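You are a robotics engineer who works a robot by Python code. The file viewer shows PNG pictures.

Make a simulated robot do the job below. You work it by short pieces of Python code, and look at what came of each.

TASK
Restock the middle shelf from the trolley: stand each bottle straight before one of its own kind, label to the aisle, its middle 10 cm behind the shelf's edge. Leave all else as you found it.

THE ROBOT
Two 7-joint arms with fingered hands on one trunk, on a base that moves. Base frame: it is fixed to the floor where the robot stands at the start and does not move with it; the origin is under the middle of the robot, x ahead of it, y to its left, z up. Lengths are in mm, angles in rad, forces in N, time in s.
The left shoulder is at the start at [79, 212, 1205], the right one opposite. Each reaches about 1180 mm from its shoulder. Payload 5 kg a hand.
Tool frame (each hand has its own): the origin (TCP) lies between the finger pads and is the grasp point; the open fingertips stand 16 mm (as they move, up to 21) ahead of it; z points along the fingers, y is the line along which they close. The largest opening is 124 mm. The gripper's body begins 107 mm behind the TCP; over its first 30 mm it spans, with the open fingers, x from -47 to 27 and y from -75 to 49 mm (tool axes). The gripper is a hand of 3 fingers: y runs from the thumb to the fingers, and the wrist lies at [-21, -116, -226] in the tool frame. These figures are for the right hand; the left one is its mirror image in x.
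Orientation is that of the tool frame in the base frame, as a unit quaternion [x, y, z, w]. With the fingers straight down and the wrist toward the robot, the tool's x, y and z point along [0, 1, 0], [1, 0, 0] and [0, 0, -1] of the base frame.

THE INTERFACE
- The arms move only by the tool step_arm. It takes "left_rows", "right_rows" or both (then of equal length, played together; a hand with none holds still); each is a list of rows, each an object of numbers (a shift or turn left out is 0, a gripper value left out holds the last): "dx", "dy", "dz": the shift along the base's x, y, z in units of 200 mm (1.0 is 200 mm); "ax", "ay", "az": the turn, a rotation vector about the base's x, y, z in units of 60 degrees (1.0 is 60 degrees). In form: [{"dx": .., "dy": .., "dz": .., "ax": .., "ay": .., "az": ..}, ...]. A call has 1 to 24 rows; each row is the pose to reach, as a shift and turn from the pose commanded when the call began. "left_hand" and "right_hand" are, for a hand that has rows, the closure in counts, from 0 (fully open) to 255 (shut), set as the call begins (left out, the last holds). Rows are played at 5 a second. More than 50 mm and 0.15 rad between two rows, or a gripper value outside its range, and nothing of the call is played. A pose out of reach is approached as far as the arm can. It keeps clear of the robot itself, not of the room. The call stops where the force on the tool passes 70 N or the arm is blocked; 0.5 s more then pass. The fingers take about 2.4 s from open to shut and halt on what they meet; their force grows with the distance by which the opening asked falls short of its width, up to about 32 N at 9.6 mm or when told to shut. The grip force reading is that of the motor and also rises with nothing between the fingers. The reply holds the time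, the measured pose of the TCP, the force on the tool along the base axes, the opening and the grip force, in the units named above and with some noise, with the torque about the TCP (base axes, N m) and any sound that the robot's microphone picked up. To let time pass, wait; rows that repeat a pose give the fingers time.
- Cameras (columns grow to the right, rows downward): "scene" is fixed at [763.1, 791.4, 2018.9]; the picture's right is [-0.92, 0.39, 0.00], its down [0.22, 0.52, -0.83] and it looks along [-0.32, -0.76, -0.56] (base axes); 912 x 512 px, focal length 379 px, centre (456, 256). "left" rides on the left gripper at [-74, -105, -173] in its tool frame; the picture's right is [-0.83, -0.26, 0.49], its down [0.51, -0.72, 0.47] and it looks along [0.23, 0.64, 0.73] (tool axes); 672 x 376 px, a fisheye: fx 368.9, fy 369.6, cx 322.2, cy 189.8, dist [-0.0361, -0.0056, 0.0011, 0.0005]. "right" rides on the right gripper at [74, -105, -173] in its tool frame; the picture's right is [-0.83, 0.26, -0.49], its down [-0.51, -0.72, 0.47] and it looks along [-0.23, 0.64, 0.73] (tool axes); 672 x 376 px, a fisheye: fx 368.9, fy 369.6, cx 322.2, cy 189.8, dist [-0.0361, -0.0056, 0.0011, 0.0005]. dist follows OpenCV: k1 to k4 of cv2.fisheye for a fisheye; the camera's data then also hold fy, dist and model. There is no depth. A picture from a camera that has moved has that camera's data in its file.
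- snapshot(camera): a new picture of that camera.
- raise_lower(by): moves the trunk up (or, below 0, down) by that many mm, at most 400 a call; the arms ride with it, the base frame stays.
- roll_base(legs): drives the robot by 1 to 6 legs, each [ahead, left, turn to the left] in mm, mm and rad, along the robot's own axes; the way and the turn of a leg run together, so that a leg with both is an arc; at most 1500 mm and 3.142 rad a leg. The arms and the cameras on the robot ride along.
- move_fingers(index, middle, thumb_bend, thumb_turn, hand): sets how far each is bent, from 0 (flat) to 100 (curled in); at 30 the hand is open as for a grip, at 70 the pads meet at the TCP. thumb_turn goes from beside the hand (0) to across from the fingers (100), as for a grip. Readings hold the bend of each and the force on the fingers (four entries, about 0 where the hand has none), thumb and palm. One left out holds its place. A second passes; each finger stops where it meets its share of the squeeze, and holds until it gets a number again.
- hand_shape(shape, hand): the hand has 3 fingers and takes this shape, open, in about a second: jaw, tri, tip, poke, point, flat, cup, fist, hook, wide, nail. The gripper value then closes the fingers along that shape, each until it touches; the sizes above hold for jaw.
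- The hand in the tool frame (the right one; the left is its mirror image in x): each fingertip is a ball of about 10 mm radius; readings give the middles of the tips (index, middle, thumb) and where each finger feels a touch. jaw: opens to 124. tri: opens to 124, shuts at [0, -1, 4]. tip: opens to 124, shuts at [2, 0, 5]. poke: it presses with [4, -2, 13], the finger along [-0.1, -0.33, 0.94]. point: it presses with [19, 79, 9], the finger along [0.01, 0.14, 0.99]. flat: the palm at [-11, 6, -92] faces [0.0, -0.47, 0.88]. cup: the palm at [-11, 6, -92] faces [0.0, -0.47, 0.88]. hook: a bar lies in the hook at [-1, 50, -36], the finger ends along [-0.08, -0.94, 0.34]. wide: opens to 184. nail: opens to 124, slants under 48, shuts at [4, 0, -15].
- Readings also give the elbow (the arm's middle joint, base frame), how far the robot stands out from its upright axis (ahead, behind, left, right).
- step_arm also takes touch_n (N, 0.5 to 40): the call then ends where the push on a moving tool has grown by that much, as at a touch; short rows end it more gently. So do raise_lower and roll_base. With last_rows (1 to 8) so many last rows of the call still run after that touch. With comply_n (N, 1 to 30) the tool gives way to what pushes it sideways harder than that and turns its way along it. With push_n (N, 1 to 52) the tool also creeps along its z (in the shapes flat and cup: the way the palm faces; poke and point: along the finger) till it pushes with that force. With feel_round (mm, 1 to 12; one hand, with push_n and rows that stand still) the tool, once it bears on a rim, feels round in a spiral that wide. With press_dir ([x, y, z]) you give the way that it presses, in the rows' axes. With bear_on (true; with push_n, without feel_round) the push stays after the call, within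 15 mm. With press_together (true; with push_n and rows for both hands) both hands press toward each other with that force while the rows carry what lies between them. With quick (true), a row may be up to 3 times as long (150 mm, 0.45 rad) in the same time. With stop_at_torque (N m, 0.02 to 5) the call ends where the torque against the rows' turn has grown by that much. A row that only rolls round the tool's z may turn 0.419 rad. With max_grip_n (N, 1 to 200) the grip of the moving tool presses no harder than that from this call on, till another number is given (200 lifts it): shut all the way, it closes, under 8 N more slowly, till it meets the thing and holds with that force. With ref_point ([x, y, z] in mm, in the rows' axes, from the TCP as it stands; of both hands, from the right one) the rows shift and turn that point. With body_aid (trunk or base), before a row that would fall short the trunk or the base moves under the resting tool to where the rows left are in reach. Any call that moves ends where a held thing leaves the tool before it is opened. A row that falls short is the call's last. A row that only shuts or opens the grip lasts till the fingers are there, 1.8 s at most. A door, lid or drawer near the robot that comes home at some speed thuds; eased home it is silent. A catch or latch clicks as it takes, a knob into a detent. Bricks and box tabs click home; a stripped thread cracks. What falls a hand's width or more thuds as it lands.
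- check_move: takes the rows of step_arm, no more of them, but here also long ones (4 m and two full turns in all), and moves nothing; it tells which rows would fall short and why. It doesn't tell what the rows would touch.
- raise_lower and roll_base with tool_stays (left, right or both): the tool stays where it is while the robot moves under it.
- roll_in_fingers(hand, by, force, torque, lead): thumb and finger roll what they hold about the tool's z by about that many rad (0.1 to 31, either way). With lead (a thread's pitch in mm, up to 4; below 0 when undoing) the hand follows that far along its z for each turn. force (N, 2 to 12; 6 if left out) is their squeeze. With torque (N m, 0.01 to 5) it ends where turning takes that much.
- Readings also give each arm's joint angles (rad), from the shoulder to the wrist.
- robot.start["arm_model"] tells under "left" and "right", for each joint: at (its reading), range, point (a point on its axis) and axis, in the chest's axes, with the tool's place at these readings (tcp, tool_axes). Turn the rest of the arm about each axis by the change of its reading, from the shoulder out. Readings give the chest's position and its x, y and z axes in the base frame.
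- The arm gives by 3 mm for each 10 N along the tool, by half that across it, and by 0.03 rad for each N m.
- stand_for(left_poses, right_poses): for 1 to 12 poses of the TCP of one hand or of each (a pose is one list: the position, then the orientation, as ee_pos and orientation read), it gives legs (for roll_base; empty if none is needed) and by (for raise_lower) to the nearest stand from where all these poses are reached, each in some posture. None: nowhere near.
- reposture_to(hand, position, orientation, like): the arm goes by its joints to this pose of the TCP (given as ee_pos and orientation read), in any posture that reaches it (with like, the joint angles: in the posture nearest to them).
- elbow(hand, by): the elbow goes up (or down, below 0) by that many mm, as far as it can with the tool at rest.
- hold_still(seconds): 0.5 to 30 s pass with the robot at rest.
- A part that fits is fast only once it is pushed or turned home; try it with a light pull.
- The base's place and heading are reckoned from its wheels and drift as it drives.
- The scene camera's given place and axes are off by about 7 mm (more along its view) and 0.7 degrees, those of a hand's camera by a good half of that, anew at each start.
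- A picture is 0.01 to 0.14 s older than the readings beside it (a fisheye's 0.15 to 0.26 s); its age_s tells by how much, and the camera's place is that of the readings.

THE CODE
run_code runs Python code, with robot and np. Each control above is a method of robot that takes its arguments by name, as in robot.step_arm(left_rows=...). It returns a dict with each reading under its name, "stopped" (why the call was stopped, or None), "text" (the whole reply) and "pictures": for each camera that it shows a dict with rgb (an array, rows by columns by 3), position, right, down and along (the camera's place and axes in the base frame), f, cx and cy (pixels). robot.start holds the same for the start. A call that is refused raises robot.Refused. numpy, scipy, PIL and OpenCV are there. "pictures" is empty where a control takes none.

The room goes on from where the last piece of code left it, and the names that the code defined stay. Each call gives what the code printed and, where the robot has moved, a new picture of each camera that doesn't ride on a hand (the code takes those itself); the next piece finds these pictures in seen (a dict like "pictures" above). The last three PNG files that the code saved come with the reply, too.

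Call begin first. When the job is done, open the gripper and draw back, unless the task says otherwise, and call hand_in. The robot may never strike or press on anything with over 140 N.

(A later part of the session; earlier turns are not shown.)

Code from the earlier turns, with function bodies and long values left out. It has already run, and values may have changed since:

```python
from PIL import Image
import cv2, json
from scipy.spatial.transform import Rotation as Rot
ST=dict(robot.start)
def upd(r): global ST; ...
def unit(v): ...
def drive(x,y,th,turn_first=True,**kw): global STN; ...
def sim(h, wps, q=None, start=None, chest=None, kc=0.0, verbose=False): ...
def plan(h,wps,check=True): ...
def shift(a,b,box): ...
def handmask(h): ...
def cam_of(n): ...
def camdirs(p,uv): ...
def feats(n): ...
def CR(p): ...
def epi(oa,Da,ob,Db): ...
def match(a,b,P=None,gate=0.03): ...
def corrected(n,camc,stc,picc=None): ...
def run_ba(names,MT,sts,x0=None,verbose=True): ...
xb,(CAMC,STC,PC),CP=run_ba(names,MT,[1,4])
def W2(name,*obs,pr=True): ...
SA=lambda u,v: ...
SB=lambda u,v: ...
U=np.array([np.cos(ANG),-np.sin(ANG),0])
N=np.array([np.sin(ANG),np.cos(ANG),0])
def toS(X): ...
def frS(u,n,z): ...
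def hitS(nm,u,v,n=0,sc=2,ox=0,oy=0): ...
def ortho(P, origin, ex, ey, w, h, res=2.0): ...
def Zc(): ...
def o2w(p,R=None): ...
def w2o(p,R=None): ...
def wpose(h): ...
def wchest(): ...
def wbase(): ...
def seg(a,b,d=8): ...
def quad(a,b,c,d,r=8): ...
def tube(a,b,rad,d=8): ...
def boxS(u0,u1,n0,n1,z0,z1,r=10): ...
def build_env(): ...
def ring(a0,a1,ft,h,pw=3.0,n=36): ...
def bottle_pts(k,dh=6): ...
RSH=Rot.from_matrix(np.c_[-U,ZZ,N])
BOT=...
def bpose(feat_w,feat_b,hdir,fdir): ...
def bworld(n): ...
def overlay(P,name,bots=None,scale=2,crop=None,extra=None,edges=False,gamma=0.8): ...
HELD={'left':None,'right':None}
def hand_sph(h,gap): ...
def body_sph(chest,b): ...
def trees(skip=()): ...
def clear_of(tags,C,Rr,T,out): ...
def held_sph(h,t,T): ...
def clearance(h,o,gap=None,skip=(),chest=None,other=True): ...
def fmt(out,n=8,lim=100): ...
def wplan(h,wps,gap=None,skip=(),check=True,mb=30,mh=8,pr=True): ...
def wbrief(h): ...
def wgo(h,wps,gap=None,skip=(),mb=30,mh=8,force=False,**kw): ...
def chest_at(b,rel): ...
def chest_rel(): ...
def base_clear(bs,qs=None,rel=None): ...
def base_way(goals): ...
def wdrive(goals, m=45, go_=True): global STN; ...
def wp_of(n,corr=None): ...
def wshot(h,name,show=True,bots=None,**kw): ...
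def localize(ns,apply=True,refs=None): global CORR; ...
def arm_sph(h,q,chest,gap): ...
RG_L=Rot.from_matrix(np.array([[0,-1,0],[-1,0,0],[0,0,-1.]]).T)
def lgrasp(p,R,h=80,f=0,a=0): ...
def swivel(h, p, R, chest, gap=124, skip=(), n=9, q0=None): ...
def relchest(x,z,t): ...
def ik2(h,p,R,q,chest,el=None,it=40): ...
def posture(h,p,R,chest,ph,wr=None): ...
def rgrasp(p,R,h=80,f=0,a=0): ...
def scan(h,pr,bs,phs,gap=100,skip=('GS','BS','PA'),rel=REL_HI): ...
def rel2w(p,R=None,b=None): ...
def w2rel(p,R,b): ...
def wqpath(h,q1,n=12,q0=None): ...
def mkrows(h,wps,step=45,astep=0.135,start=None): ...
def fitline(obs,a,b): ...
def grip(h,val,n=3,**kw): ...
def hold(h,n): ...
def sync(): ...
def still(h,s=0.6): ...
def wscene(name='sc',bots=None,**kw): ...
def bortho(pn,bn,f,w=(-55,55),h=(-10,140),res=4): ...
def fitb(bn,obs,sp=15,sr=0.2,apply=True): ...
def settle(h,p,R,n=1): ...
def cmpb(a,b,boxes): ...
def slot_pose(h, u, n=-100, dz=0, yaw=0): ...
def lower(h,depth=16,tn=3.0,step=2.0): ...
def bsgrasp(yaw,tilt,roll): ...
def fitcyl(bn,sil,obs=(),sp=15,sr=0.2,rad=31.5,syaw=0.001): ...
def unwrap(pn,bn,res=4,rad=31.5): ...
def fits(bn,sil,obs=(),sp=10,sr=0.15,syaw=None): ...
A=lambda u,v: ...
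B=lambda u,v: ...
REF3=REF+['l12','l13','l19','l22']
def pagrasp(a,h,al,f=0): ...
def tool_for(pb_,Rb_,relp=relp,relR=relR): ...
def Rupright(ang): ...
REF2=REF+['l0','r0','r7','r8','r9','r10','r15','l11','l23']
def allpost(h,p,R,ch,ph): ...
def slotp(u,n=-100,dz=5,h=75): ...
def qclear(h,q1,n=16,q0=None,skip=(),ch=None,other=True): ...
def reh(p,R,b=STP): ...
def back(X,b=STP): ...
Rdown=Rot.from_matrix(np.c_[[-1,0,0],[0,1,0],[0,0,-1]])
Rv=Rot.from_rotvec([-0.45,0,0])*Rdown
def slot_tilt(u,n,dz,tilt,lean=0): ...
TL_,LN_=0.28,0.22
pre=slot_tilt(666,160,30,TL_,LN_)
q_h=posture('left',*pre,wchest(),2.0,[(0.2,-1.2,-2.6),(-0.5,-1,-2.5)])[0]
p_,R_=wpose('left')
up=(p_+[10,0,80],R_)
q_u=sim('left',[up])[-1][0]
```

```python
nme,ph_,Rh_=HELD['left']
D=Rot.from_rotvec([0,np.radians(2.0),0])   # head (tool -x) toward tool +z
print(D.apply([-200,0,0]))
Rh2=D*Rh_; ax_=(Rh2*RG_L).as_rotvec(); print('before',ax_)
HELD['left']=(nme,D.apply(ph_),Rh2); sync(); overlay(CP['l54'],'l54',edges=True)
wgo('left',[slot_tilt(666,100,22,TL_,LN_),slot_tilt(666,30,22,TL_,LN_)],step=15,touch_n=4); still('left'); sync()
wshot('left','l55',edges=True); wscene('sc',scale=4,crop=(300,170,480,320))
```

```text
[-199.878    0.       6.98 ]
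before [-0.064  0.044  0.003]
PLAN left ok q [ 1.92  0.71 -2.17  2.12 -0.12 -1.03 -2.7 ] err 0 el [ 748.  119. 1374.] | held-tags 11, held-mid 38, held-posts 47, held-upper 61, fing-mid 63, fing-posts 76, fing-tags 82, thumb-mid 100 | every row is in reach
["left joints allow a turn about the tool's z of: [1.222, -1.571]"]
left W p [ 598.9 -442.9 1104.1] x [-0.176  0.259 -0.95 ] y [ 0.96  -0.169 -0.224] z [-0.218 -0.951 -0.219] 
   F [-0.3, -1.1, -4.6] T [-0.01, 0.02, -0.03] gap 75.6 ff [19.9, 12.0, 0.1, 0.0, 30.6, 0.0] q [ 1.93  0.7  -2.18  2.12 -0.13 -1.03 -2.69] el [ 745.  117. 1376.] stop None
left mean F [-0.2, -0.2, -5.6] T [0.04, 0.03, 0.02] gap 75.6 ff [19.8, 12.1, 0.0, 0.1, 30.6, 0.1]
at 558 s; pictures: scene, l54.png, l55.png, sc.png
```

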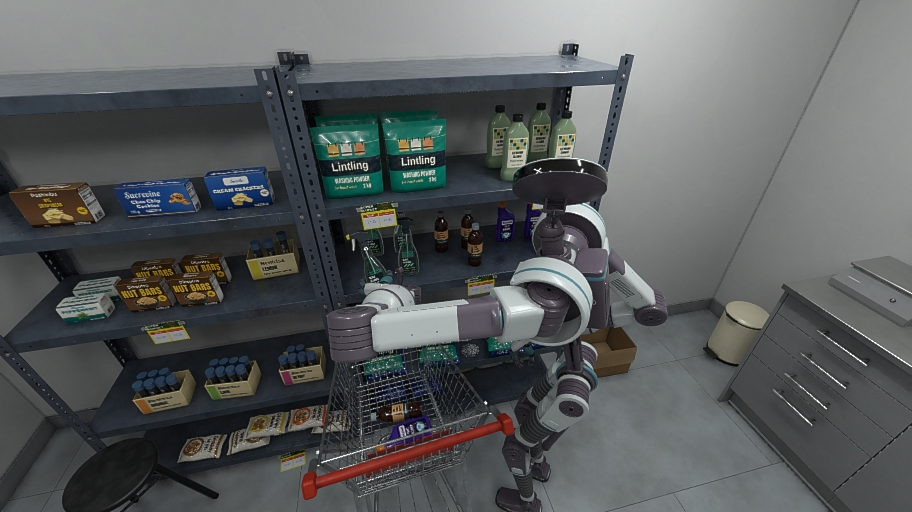

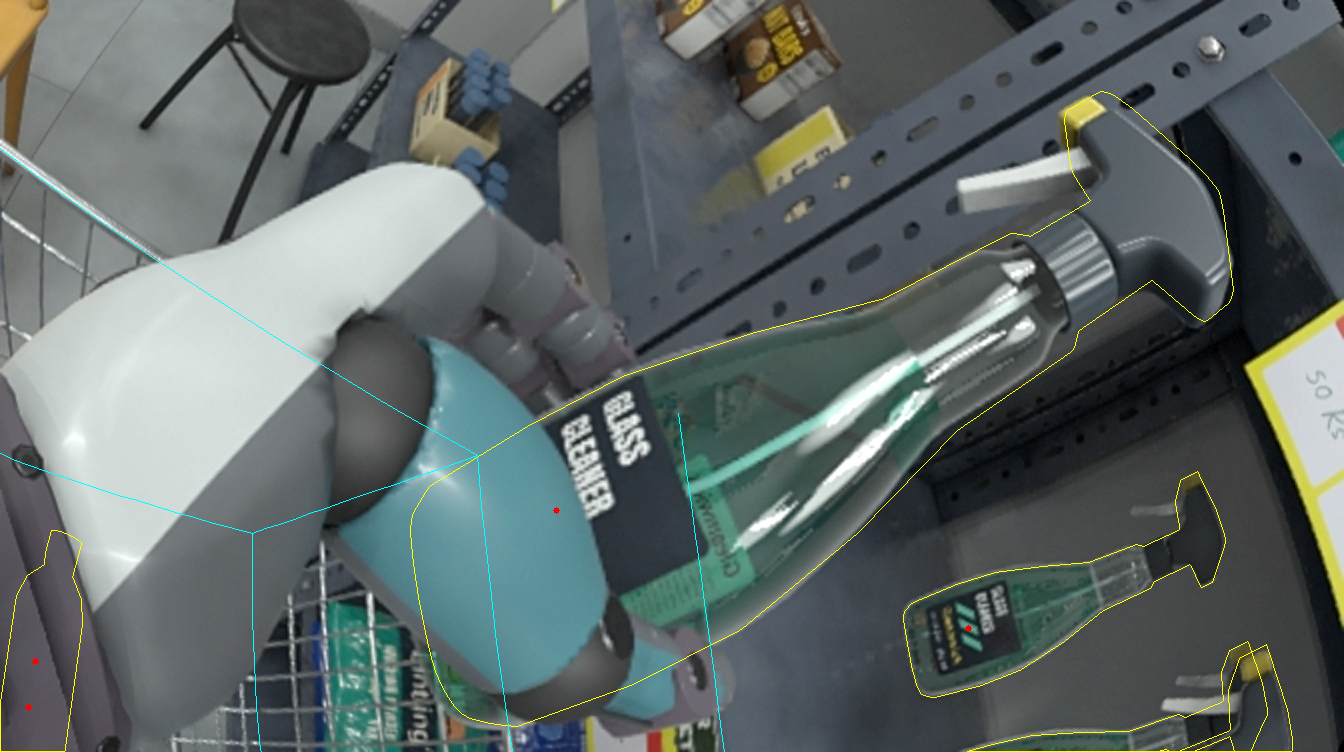

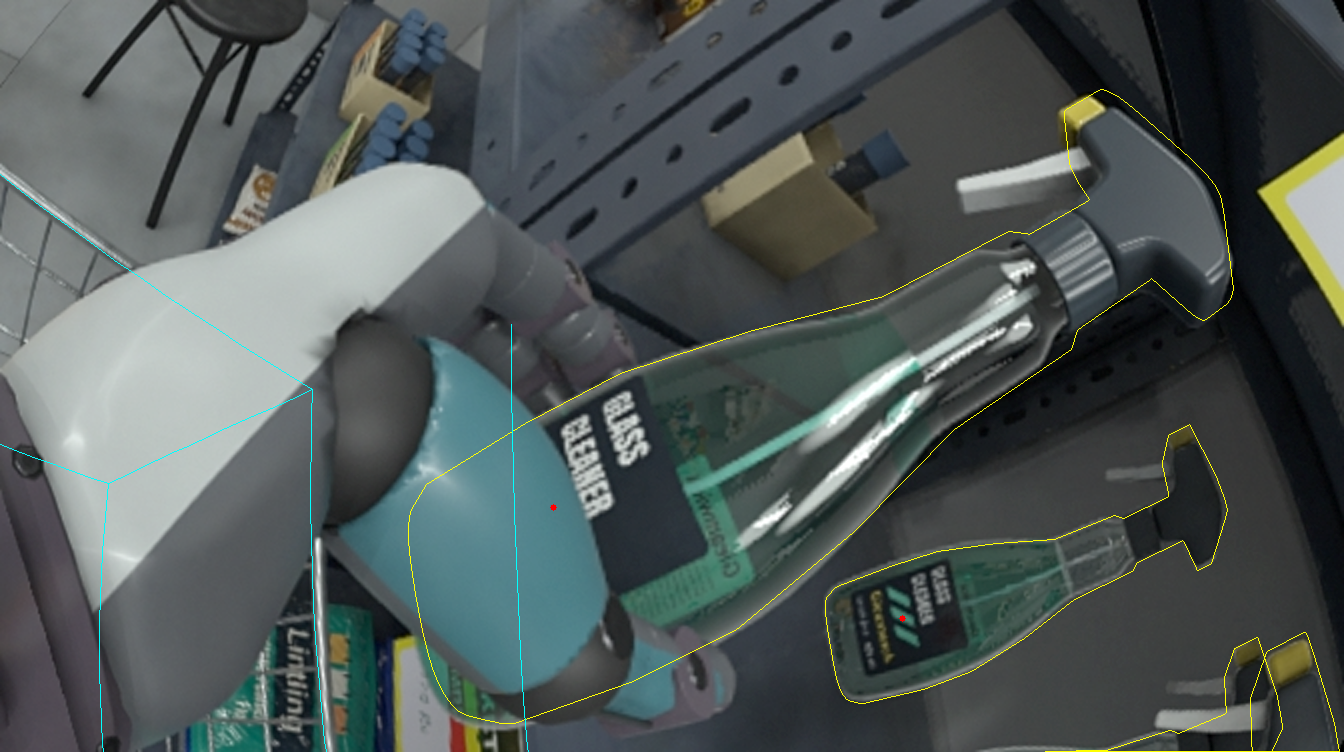

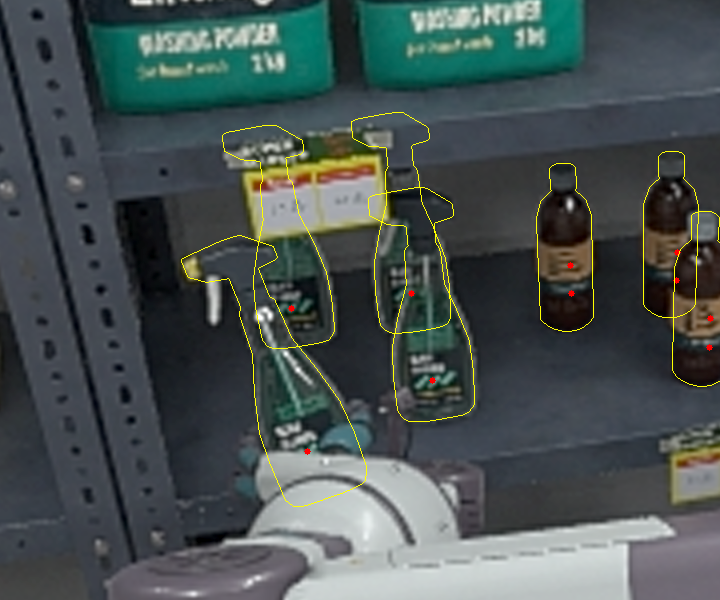

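```python
nme,ph_,Rh_=HELD['left']; D=Rot.from_rotvec([0.02,0,0]); HELD['left']=(nme,D.apply(ph_),D*Rh_); print((HELD['left'][2]*RG_L).as_rotvec())
wgo('left',[slot_tilt(666,-30,22,TL_,LN_),slot_tilt(666,-100,12,0)],step=15,astep=0.05,touch_n=4); still('left'); sync(); print(toS(BOT['GL'][1]))
wshot('left','l56',edges=True); wscene('sc',scale=4,crop=(300,170,480,320))
```

```text
[-0.044  0.044  0.003]
PLAN left ok q [ 1.73  0.43 -2.12  1.76 -0.51 -1.17 -2.49] err 0 el [ 707.   -8. 1299.] | held-mid 13, held-tags 28, thumb-GS 34, palm-mid 37, palm-tags 47, held-posts 48, fing-mid 50, held-GS 54 | every row is in reach
["left joints allow a turn about the tool's z of: [1.396, -6.283]"]
left W p [ 575.3 -573.2 1092.5] x [-0.013 -0.04  -0.999] y [ 0.977 -0.213 -0.004] z [-0.212 -0.976  0.042] 
   F [-0.2, 0.3, -5.8] T [0.03, -0.02, 0.0] gap 75.1 ff [18.9, 11.1, 0.0, 0.0, 29.9, 0.0] q [ 1.72  0.44 -2.09  1.76 -0.51 -1.16 -2.51] el [ 707.   -4. 1294.] stop None
left mean F [-0.2, 0.5, -5.0] T [-0.02, 0.01, -0.01] gap 75.1 ff [18.9, 11.1, 0.0, 0.0, 29.8, 0.1]
[ 664.841 -101.774 1020.554]
at 565 s; pictures: scene, l56.png, sc.png
```

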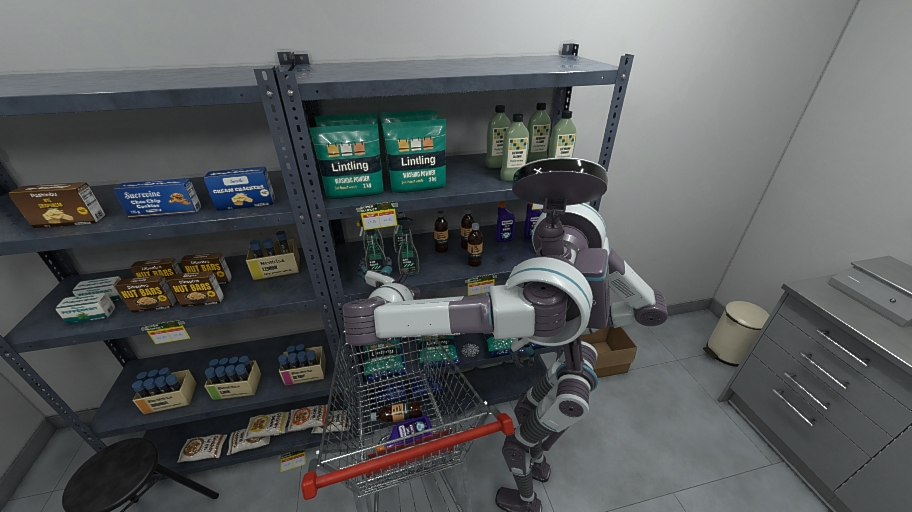

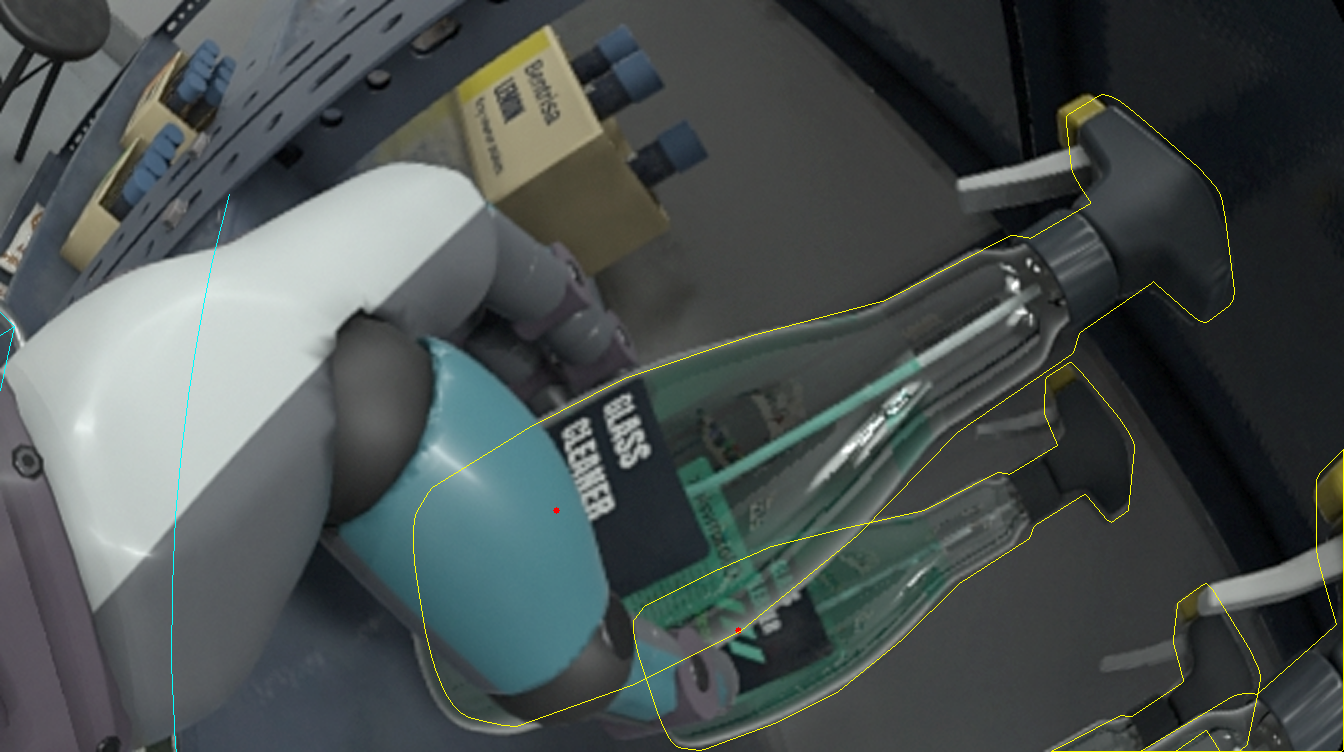

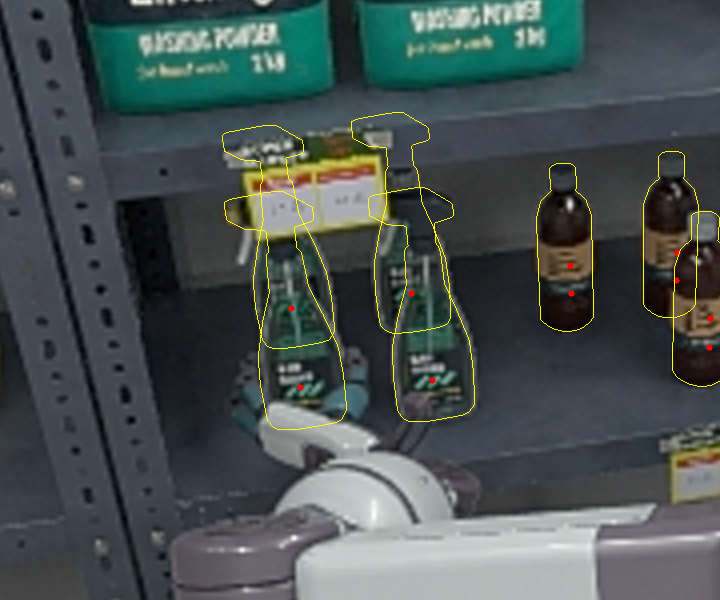

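```python
wgo('left',[slot_pose('left',666,-99,7)],step=10,mh=4)
lower('left',20)
```

```text
PLAN left ok q [ 1.71  0.44 -2.09  1.76 -0.52 -1.16 -2.51] err 0 el [ 708.   -3. 1288.] | held-mid 8, palm-mid 32, thumb-GS 34, palm-tags 42, fing-mid 45, thumb-mid 52, held-GS 54, fing-posts 57 | every row is in reach
["left joints allow a turn about the tool's z of: [1.396, -6.283]"]
left W p [ 575.6 -569.3 1089.1] x [-0.011 -0.042 -0.999] y [ 0.977 -0.213 -0.002] z [-0.212 -0.976  0.044] 
   F [0.0, 0.8, -5.6] T [-0.01, -0.01, -0.04] gap 75.4 ff [19.1, 11.5, 0.1, 0.0, 30.3, 0.0] q [ 1.71  0.44 -2.1   1.76 -0.52 -1.16 -2.51] el [ 707.   -1. 1288.] stop None
stop stopped in row 6 (left hand): the force on the tool changed by as much as was asked; the commanded pose now lies on the row's line, as far along as the tool got base [ 665.5  -97.6 1011.6] up [ 0.    -0.001  1.   ]
left mean F [-0.6, -0.6, -3.5] T [-0.03, -0.05, -0.01] gap 75.4 ff [18.7, 12.0, 0.0, 0.0, 31.0, 0.1]
[-0.52, -0.3, -3.17]
at 568 s; pictures: scene
```

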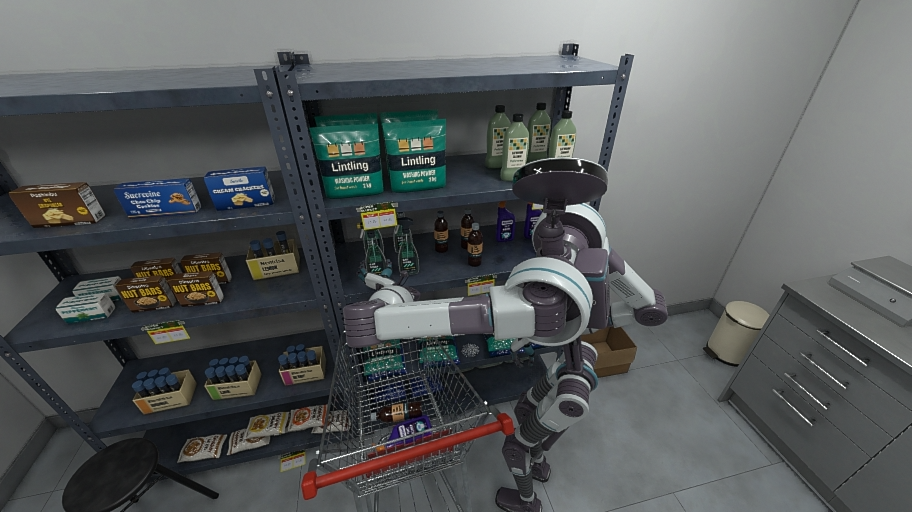

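```python
upd(robot.step_arm(left_rows=[dict(dz=-1/200)]*2)); still('left'); sync(); print(toS(BOT['GL'][1]))
if ST['left_mean force'][2]<-1.2: upd(robot.step_arm(left_rows=[dict(dz=-0.7/200)]*2)); still('left'); sync()
grip('left',80,4); HELD['left']=None; BOT['GL']=('G',frS(665.5,-99,1009),RSH)
grip('left',35,4)
wshot('left','l57',edges=True)
p,R=wpose('left'); wplan('left',[(p+N*90,R),(p+N*220+[0,0,30],R)])
```

```text
left mean F [-1.5, 0.3, -0.5] T [-0.05, -0.08, 0.01] gap 75.4 ff [18.5, 12.1, 0.0, 0.0, 31.1, 0.0]
[ 665.596  -97.339 1010.359]
left gap 86.2 gf 0.1 ff [0.0, 0.1, 0.0, 0.0, 0.1, 0.0] F [0.5, 0.6, 0.1] T [0.0, 0.0, 0.02] tips [[-9.4, 51.8, 5.0], [16.5, 52.9, 4.9], [0.2, -54.4, 3.3]] stop None
left gap 106.4 gf 0.0 ff [0.1, 0.1, 0.0, 0.1, 0.1, 0.0] F [0.2, -0.6, -1.3] T [-0.01, 0.02, 0.0] tips [[-9.8, 62.8, 4.8], [15.1, 62.7, 3.6], [-0.5, -64.7, 2.9]] stop None
PLAN left ok q [ 1.7   0.92 -2.14  2.18 -0.75 -1.14 -2.56] err 0 el [ 750.  221. 1300.] | fing-GL 11, thumb-GL 17, thumb-GS 28, palm-mid 38, fing-mid 41, palm-tags 47, thumb-mid 53, fing-posts 53 | every row is in reach
at 573 s; pictures: scene, l57.png
```

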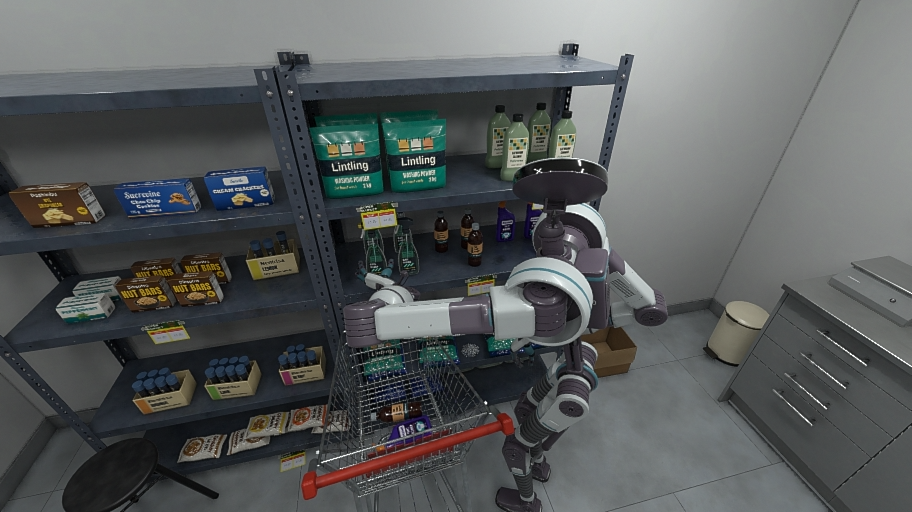

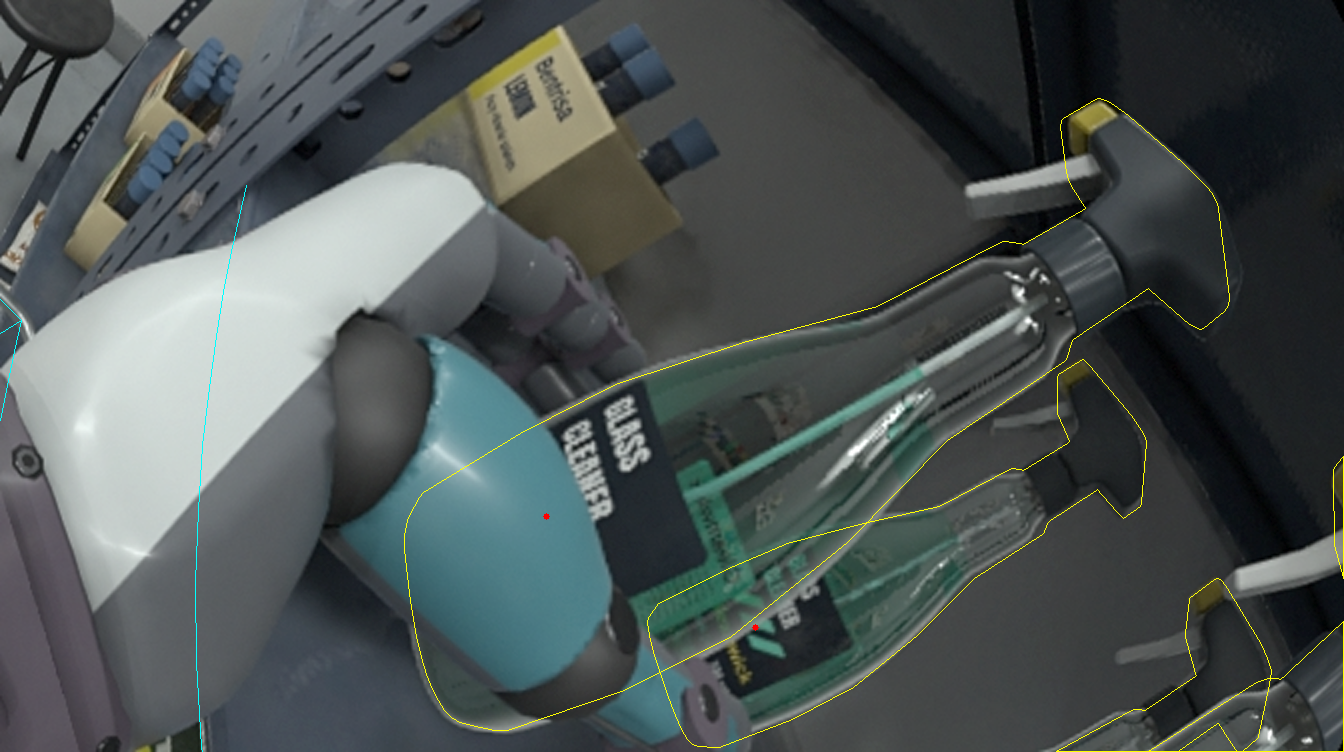

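```python
p,R=wpose('left'); wgo('left',[(p+N*70,R)],step=15,touch_n=4)
p,R=wpose('left'); wgo('left',[(p+N*160+[0,0,30],R)]); still('left'); wshot('left','l58',edges=True); wscene('sc',scale=4,crop=(300,170,480,320))
hv0=(np.array([610,-220,960.]),Rv); q_0=posture('left',*hv0,wchest(),2.0,[(1.0,-1.2,-2.7)])[0]
wplan('left',wqpath('left',q_0,8))
```

```text
PLAN left ok q [ 1.7   0.57 -2.12  1.9  -0.6  -1.19 -2.52] err 0 el [ 730.   58. 1286.] | fing-GL 11, thumb-GL 17, thumb-GS 28, palm-mid 39, fing-mid 41, palm-tags 47, thumb-mid 53, fing-posts 53 | every row is in reach
["left joints allow a turn about the tool's z of: [1.222, -6.283]"]
left W p [ 587.8 -498.9 1082.5] x [-0.013 -0.04  -0.999] y [ 0.977 -0.213 -0.004] z [-0.212 -0.976  0.042] 
   F [0.7, 0.5, 1.2] T [0.01, -0.01, 0.02] gap 106.4 ff [0.0, 0.1, 0.0, 0.1, 0.1, 0.0] q [ 1.7   0.57 -2.13  1.9  -0.6  -1.2  -2.51] el [ 731.   58. 1287.] stop None
PLAN left ok q [ 1.71  0.94 -2.16  2.2  -0.76 -1.14 -2.56] err 0 el [ 749.  231. 1302.] | fing-mid 50, fing-posts 60, fing-GL 65, thumb-mid 66, thumb-GL 74, thumb-tags 75, thumb-GS 78, fing-tags 81 | every row is in reach
["left joints allow a turn about the tool's z of: [1.047, -1.745]"]
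left W p [ 615.9 -338.1 1112.7] x [-0.012 -0.039 -0.999] y [ 0.976 -0.216 -0.003] z [-0.215 -0.976  0.041] 
   F [-0.2, -0.3, -0.2] T [-0.03, 0.04, -0.04] gap 106.4 ff [0.0, 0.0, 0.0, 0.1, 0.1, 0.1] q [ 1.77  0.92 -2.23  2.2  -0.76 -1.17 -2.52] el [ 752.  223. 1318.] stop None
left mean F [-0.9, 0.1, -0.1] T [0.01, -0.02, -0.03] gap 106.4 ff [0.0, 0.0, 0.0, 0.1, 0.0, 0.1]
PLAN left ok q [ 1.8   0.82 -1.88  2.04  1.51 -1.47 -2.68] err 0 el [ 752.  166. 1338.] | fing-tr_far 67 | every row is in reach
at 579 s; pictures: scene, l58.png, sc.png
```

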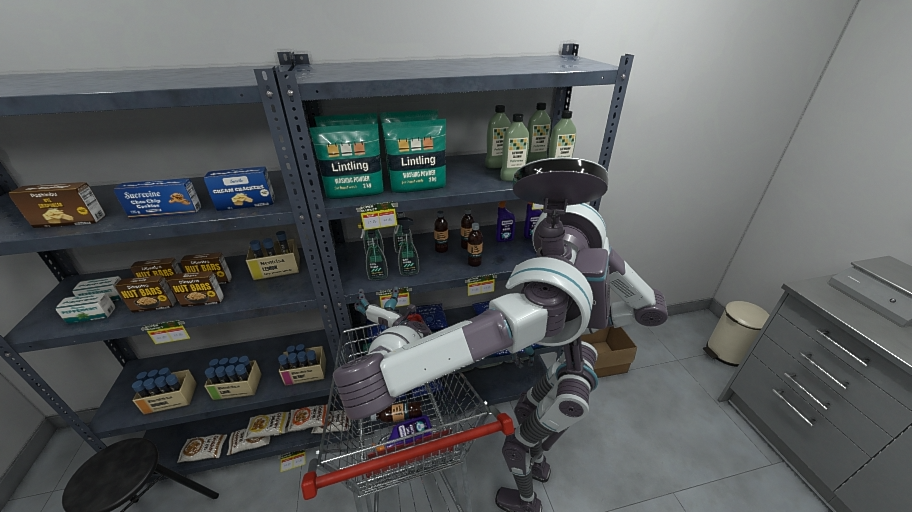

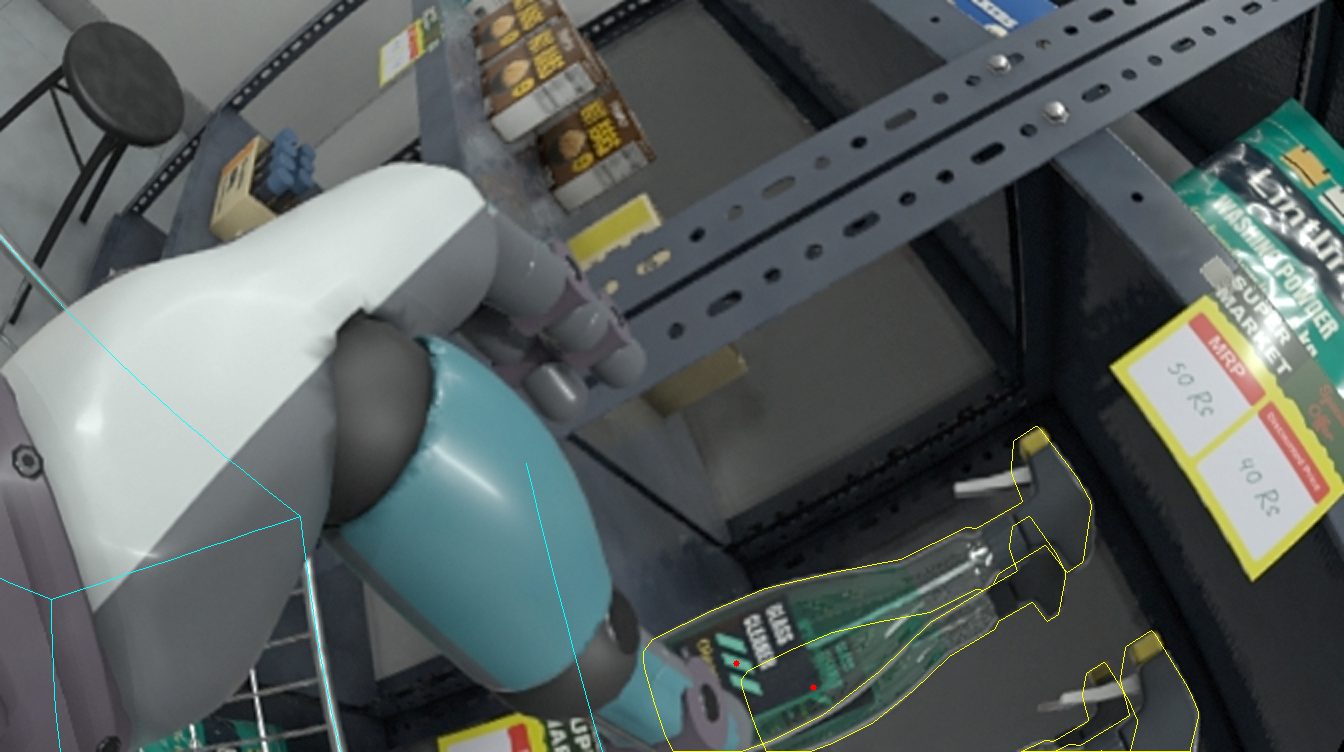

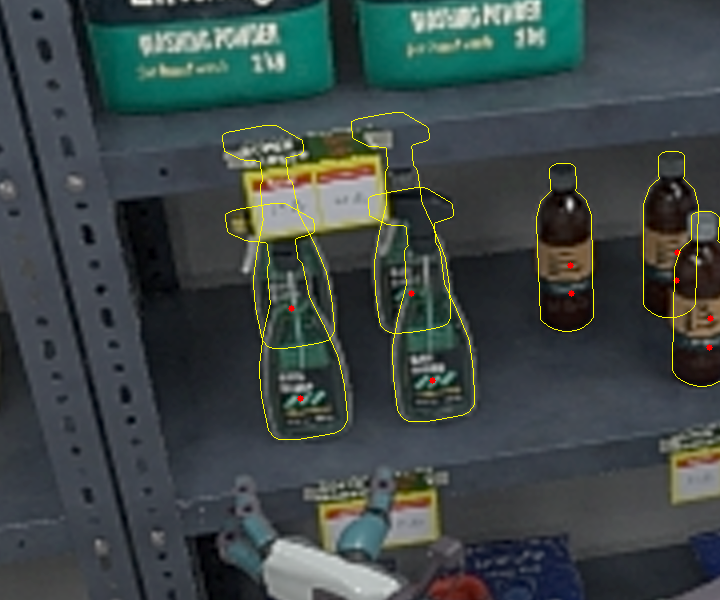

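```python
wgo('left',wqpath('left',q_0,8))
wgo('left',[(np.array([560,-150,800.]),Rot.from_rotvec([-0.55,0,0])*Rdown)]); still('left'); wshot('left','l59',show=False)
wplan('left',[(np.array([560,-110,760.]),Rot.from_rotvec([-0.75,0,0])*Rdown)])
localize(['l59'],refs=REF2+['l46','l47','l48','l49'],apply=False); overlay(CP['l59'],'l59',bots=['PB','BL'],edges=True)
```

```text
PLAN left ok q [ 1.8   0.82 -1.88  2.04  1.51 -1.47 -2.68] err 0 el [ 752.  166. 1338.] | fing-tr_far 67 | every row is in reach
["left joints allow a turn about the tool's z of: [1.222, -3.665]"]
left W p [ 609.8 -224.1  958. ] x [-1.     0.003 -0.001] y [ 0.003  0.901 -0.435] z [-0.001 -0.435 -0.901] 
   F [-0.2, -0.1, 0.0] T [-0.03, 0.01, 0.01] gap 106.4 ff [0.0, 0.0, 0.0, 0.0, 0.0, 0.0] q [ 1.85  0.79 -1.95  2.03  1.54 -1.42 -2.68] el [ 754.  154. 1358.] stop None
PLAN left ok q [ 1.55  0.88 -2.01  2.11  1.12 -1.21 -2.54] err 0 el [ 742.  207. 1255.] | palm-tr_near 90, elbow-handle 95, fing-tr_near 97 | every row is in reach
["left joints allow a turn about the tool's z of: [1.396, -5.585]"]
left W p [ 559.7 -147.7  800.8] x [-1.     0.     0.003] y [-0.001  0.853 -0.522] z [-0.002 -0.522 -0.853] 
   F [0.3, 0.8, 0.5] T [0.02, 0.04, 0.04] gap 106.5 ff [0.0, 0.0, 0.0, 0.1, 0.1, 0.0] q [ 1.63  0.85 -2.1   2.12  1.14 -1.16 -2.51] el [ 744.  195. 1273.] stop None
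left mean F [-0.2, -0.4, -0.6] T [0.01, -0.01, 0.01] gap 106.5 ff [0.0, 0.0, 0.1, 0.0, 0.1, 0.0]
PLAN left ok q [ 1.48  1.01 -2.1   2.17  0.82 -0.97 -2.48] err 0 el [ 734.  277. 1242.] | fore-handle 50, fore-tr_back 64, wrist-tr_near 79, palm-tr_near 85, fing-PB 93, fing-tr_near 93, elbow-handle 94, fore-tr_near 97 | every row is in reach
LOC matches 575 inl 0.77 delta [-0.2  2.4 -1.7] sd [1.1 1.5 2.1] pic [-0.2  0.3 -0.  -0.   0.  -2.2]
at 586 s; pictures: scene, l59.png
```

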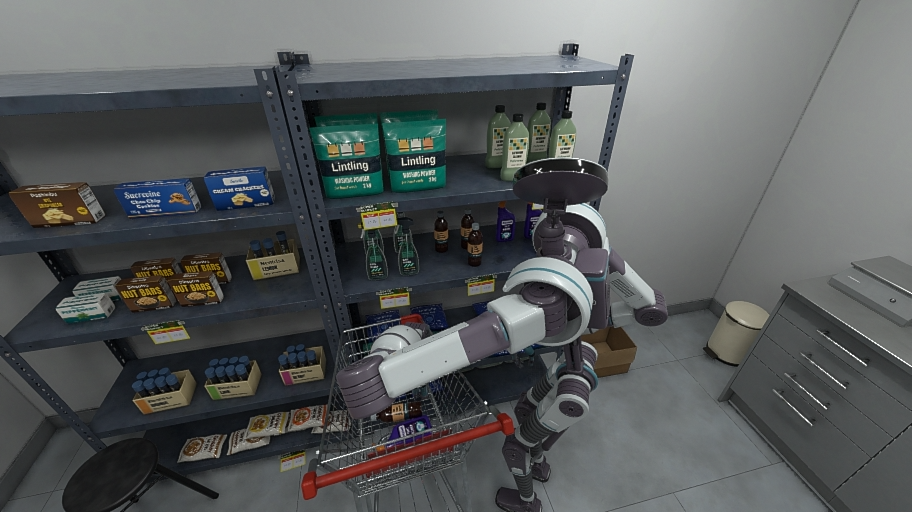

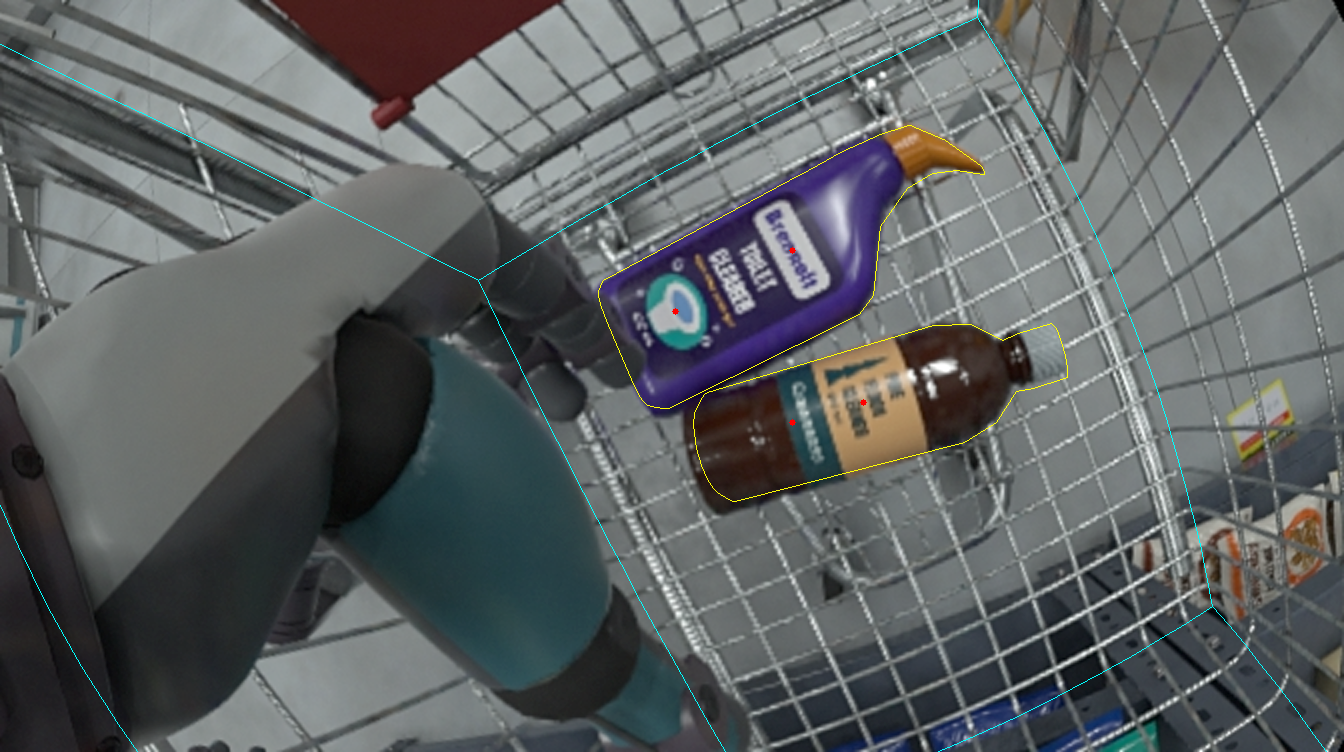

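```python
def cropg(n,name,crop,scale=5,grid=20):
    im=overlay(CP[n],None,bots=[],scale=scale,crop=crop,gamma=0.65).copy()
    for x in range(-(-crop[0]//grid)*grid,crop[2],grid):
        X=(x-crop[0])*scale; cv2.line(im,(X,0),(X,8),(255,255,0),1); cv2.putText(im,str(X),(X+2,20),0,0.4,(255,255,0),1)
    Image.fromarray(im).save(name+'.png')
cropg('l59','a',(320,130,550,270)); cropg('l50','b',(270,60,530,210)); cropg('l49','c',(300,80,520,200))
```

```text
at 586 s; pictures: a.png, b.png, c.png
```

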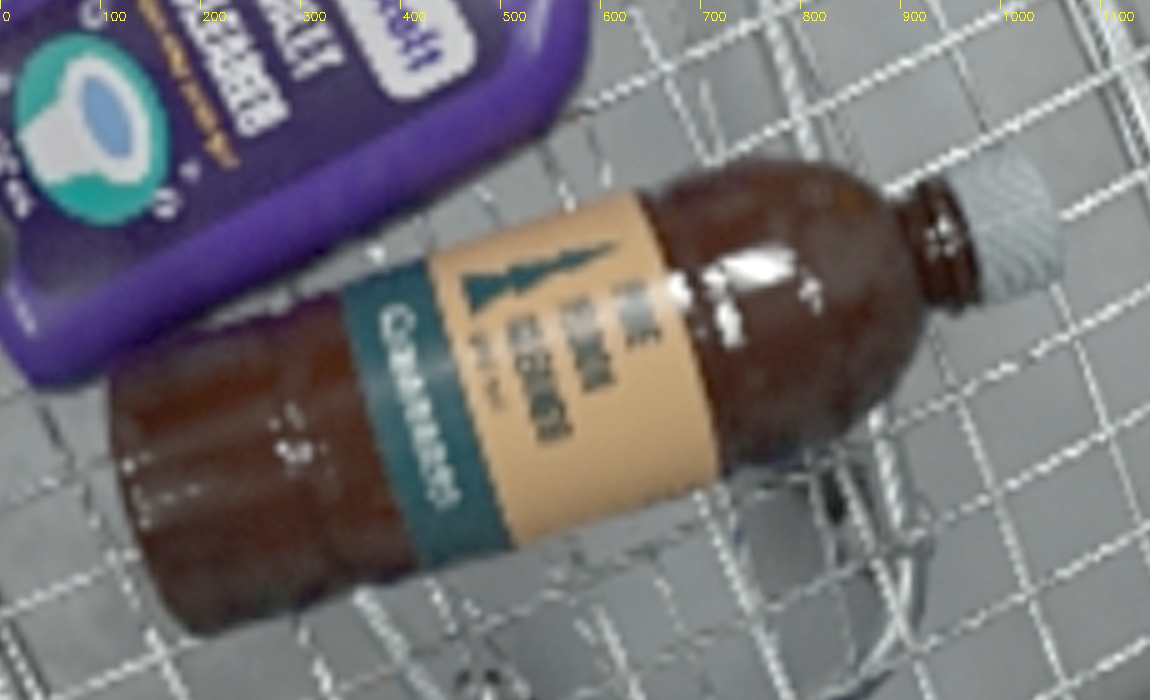

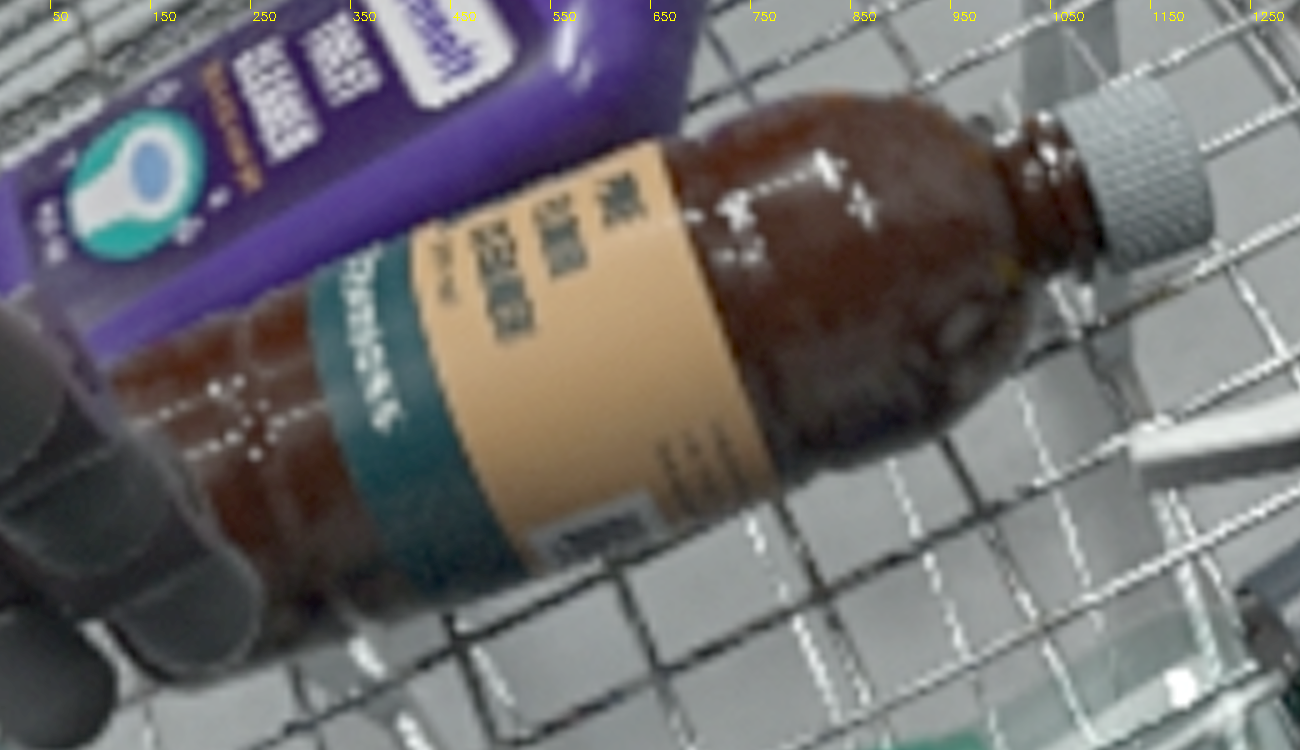

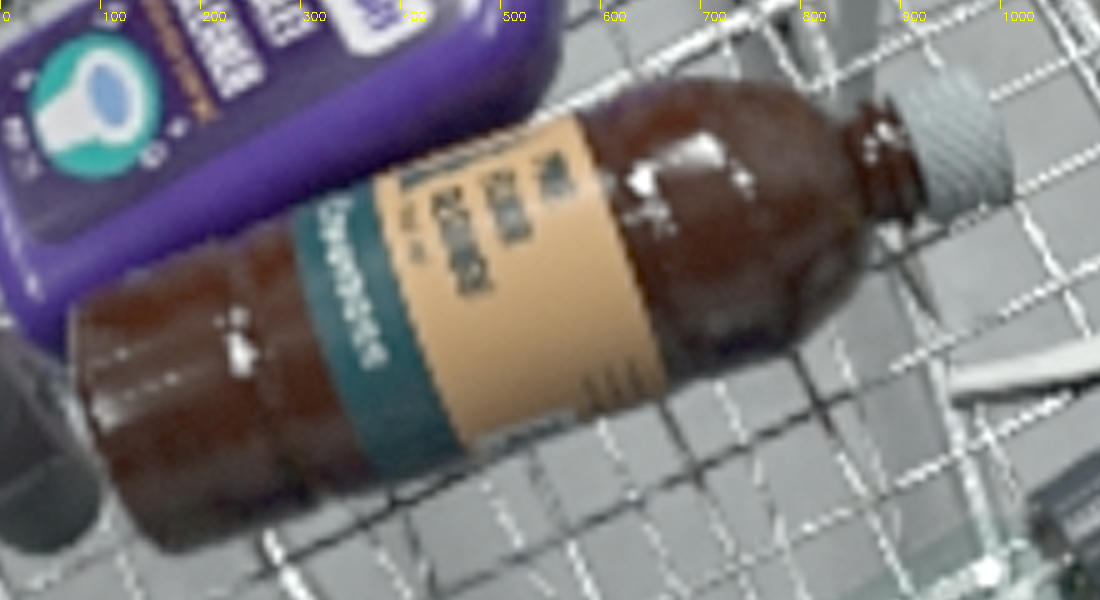

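```python
A_=(5,320,130); B_=(5,270,60); C_=(5,300,80)
sil=[('l59',*uv,*A_) for uv in [(342,286),(428,255),(630,194),(725,481),(518,547),(424,570),(250,625),(108,420),(140,560),(1056,210),(730,160)]]
sil+=[('l50',*uv,*B_) for uv in [(312,270),(415,228),(655,141),(783,490),(535,576),(425,615),(230,678),(1205,160),(800,97)]]
sil+=[('l49',*uv,*C_) for uv in [(292,205),(375,175),(575,115),(667,393),(470,453),(380,478),(220,548),(72,380),(1005,135),(120,275)]]
obs=[('l59','clean',538,380,*A_),('l59','brand',418,405,*A_),('l59','cap',1005,228,*A_),('l50','clean',502,280,*B_),('l50','cap',1145,180,*B_),('l49','clean',462,243,*C_),('l49','cap',960,148,*C_),('l59','tree',520,280,*A_)]
fits('BL',sil,obs,syaw=0.3)
fitb('PB',[('l49','brand',745,146),('l49','logo',639,202),('l49','tip',925,81),('l49','toilet',711,164),('l49','clean',687,177),('l47','brand',711,214),('l47','logo',626,261),('l47','tip',864,147),('l48','brand',633,303),('l48','tip',815,234),
 ('l59','brand',792,250),('l59','logo',677,312),('l59','tip',985,173),('l59','toilet',758,266),('l59','clean',730,282),('l50','brand',713,125),('l50','logo',594,194),('l50','tip',930,55),('l51','brand',645,30),('l51','logo',513,113)],sr=0.05)
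overlay(CP['l59'],'a',bots=['PB','BL'],scale=4,crop=(280,50,560,270)); overlay(CP['l51'],'b',bots=['PB','BL'],scale=4,crop=(210,0,520,180))
for hh in (75,85,95,105):
  for tl in (0,0.15,0.3):
    k,p,R=BOT['BL']; y_=R.as_matrix()[:,1]; z_=unit(np.array([0,0.15,0.99])-y_*(y_@[0,0.15,0.99])); Rb=Rot.from_matrix(np.c_[np.cross(y_,z_),y_,z_])*Rot.from_rotvec([0,tl,0])
    pg,Rg=lgrasp(p,Rb,hh,0); q=posture('left',pg,Rg,wchest(),2.1,[(1.4,-1.3,-2.8)])
    if q: print(hh,tl,q[0].round(2),Rg.as_matrix()[:,2].round(2),fmt(clearance('left',[(q[0],)],72),5,100))
    else: print(hh,tl,'none')
```

```text
fit BL shift [ 2.  -0.2 12.5] rot deg [-7.5  6.3  1.4] sd [0.3 0.3 0.5] [0.5 0.9 0.3] res [ 1.1  0.2  0.4  0.5 -0.6  0.2 -0.7 -0.3 -0.8  0.2 -0.3 -0.9 -1.3 -0.4  1.2  0.4 -0.1  0.1 -0.8  0.3 -0.2 -0.4  1.5  0.5  1.1  1.8 -1.8 -1.4  1.4  1.6  1.
  1.   0.2  1.8 -0.8  1.6 -0.7 -1.2 -2.6 -0.3  0.5 -1.9 -1.1 -1.1  0.4 -0.4]
   base [ 542.1 -134.9  610.1] up [ 0.971 -0.239 -0.009] label [ 0.008 -0.005  1.   ]
fit PB shift [ 2.  -0.1  3.2] rot deg [-1.  -1.2  0.2] sd [1.  0.3 0.7] [0.5 2.6 0.5] res [-1.2 -1.3  0.4 -0.9 -0.5 -0.8  0.5 -2.   0.8 -2.1  0.2 -0.   0.4 -0.2  0.1  3.1 -1.1  1.5 -2.6  0.2  0.7  0.6  0.5 -0.6 -0.3  0.3  0.5  1.4  1.4  0.2 -0.3
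  0.8  0.6  0.1 -1.3 -0.4 -0.5  0.8  1.4 -0.2]
   base [530.1 -58.5 592.7] up [ 0.997 -0.082  0.01 ] label [-0.001  0.114  0.993]
75 0 [ 1.48  0.47 -2.29  1.5   1.37 -1.21 -2.93] [-0.04 -0.14 -0.99] fing-PB -8, fing-BL 4, thumb-BL 4, thumb-tr_floor 19, fing-tr_floor 20
75 0.15 [ 1.47  0.38 -2.29  1.41  1.45 -1.35 -2.97] [-0.01  0.01 -1.  ] fing-PB -10, fing-BL 4, thumb-BL 4, thumb-tr_floor 12, fing-tr_floor 27
75 0.3 none
85 0 [ 1.48  0.47 -2.28  1.48  1.38 -1.21 -2.96] [-0.04 -0.14 -0.99] fing-PB -10, thumb-BL 4, fing-BL 4, thumb-tr_floor 19, fing-tr_floor 19
85 0.15 none
85 0.3 none
95 0 none
95 0.15 none
95 0.3 none
105 0 none
105 0.15 none
105 0.3 none
at 586 s; pictures: a.png, b.png
```

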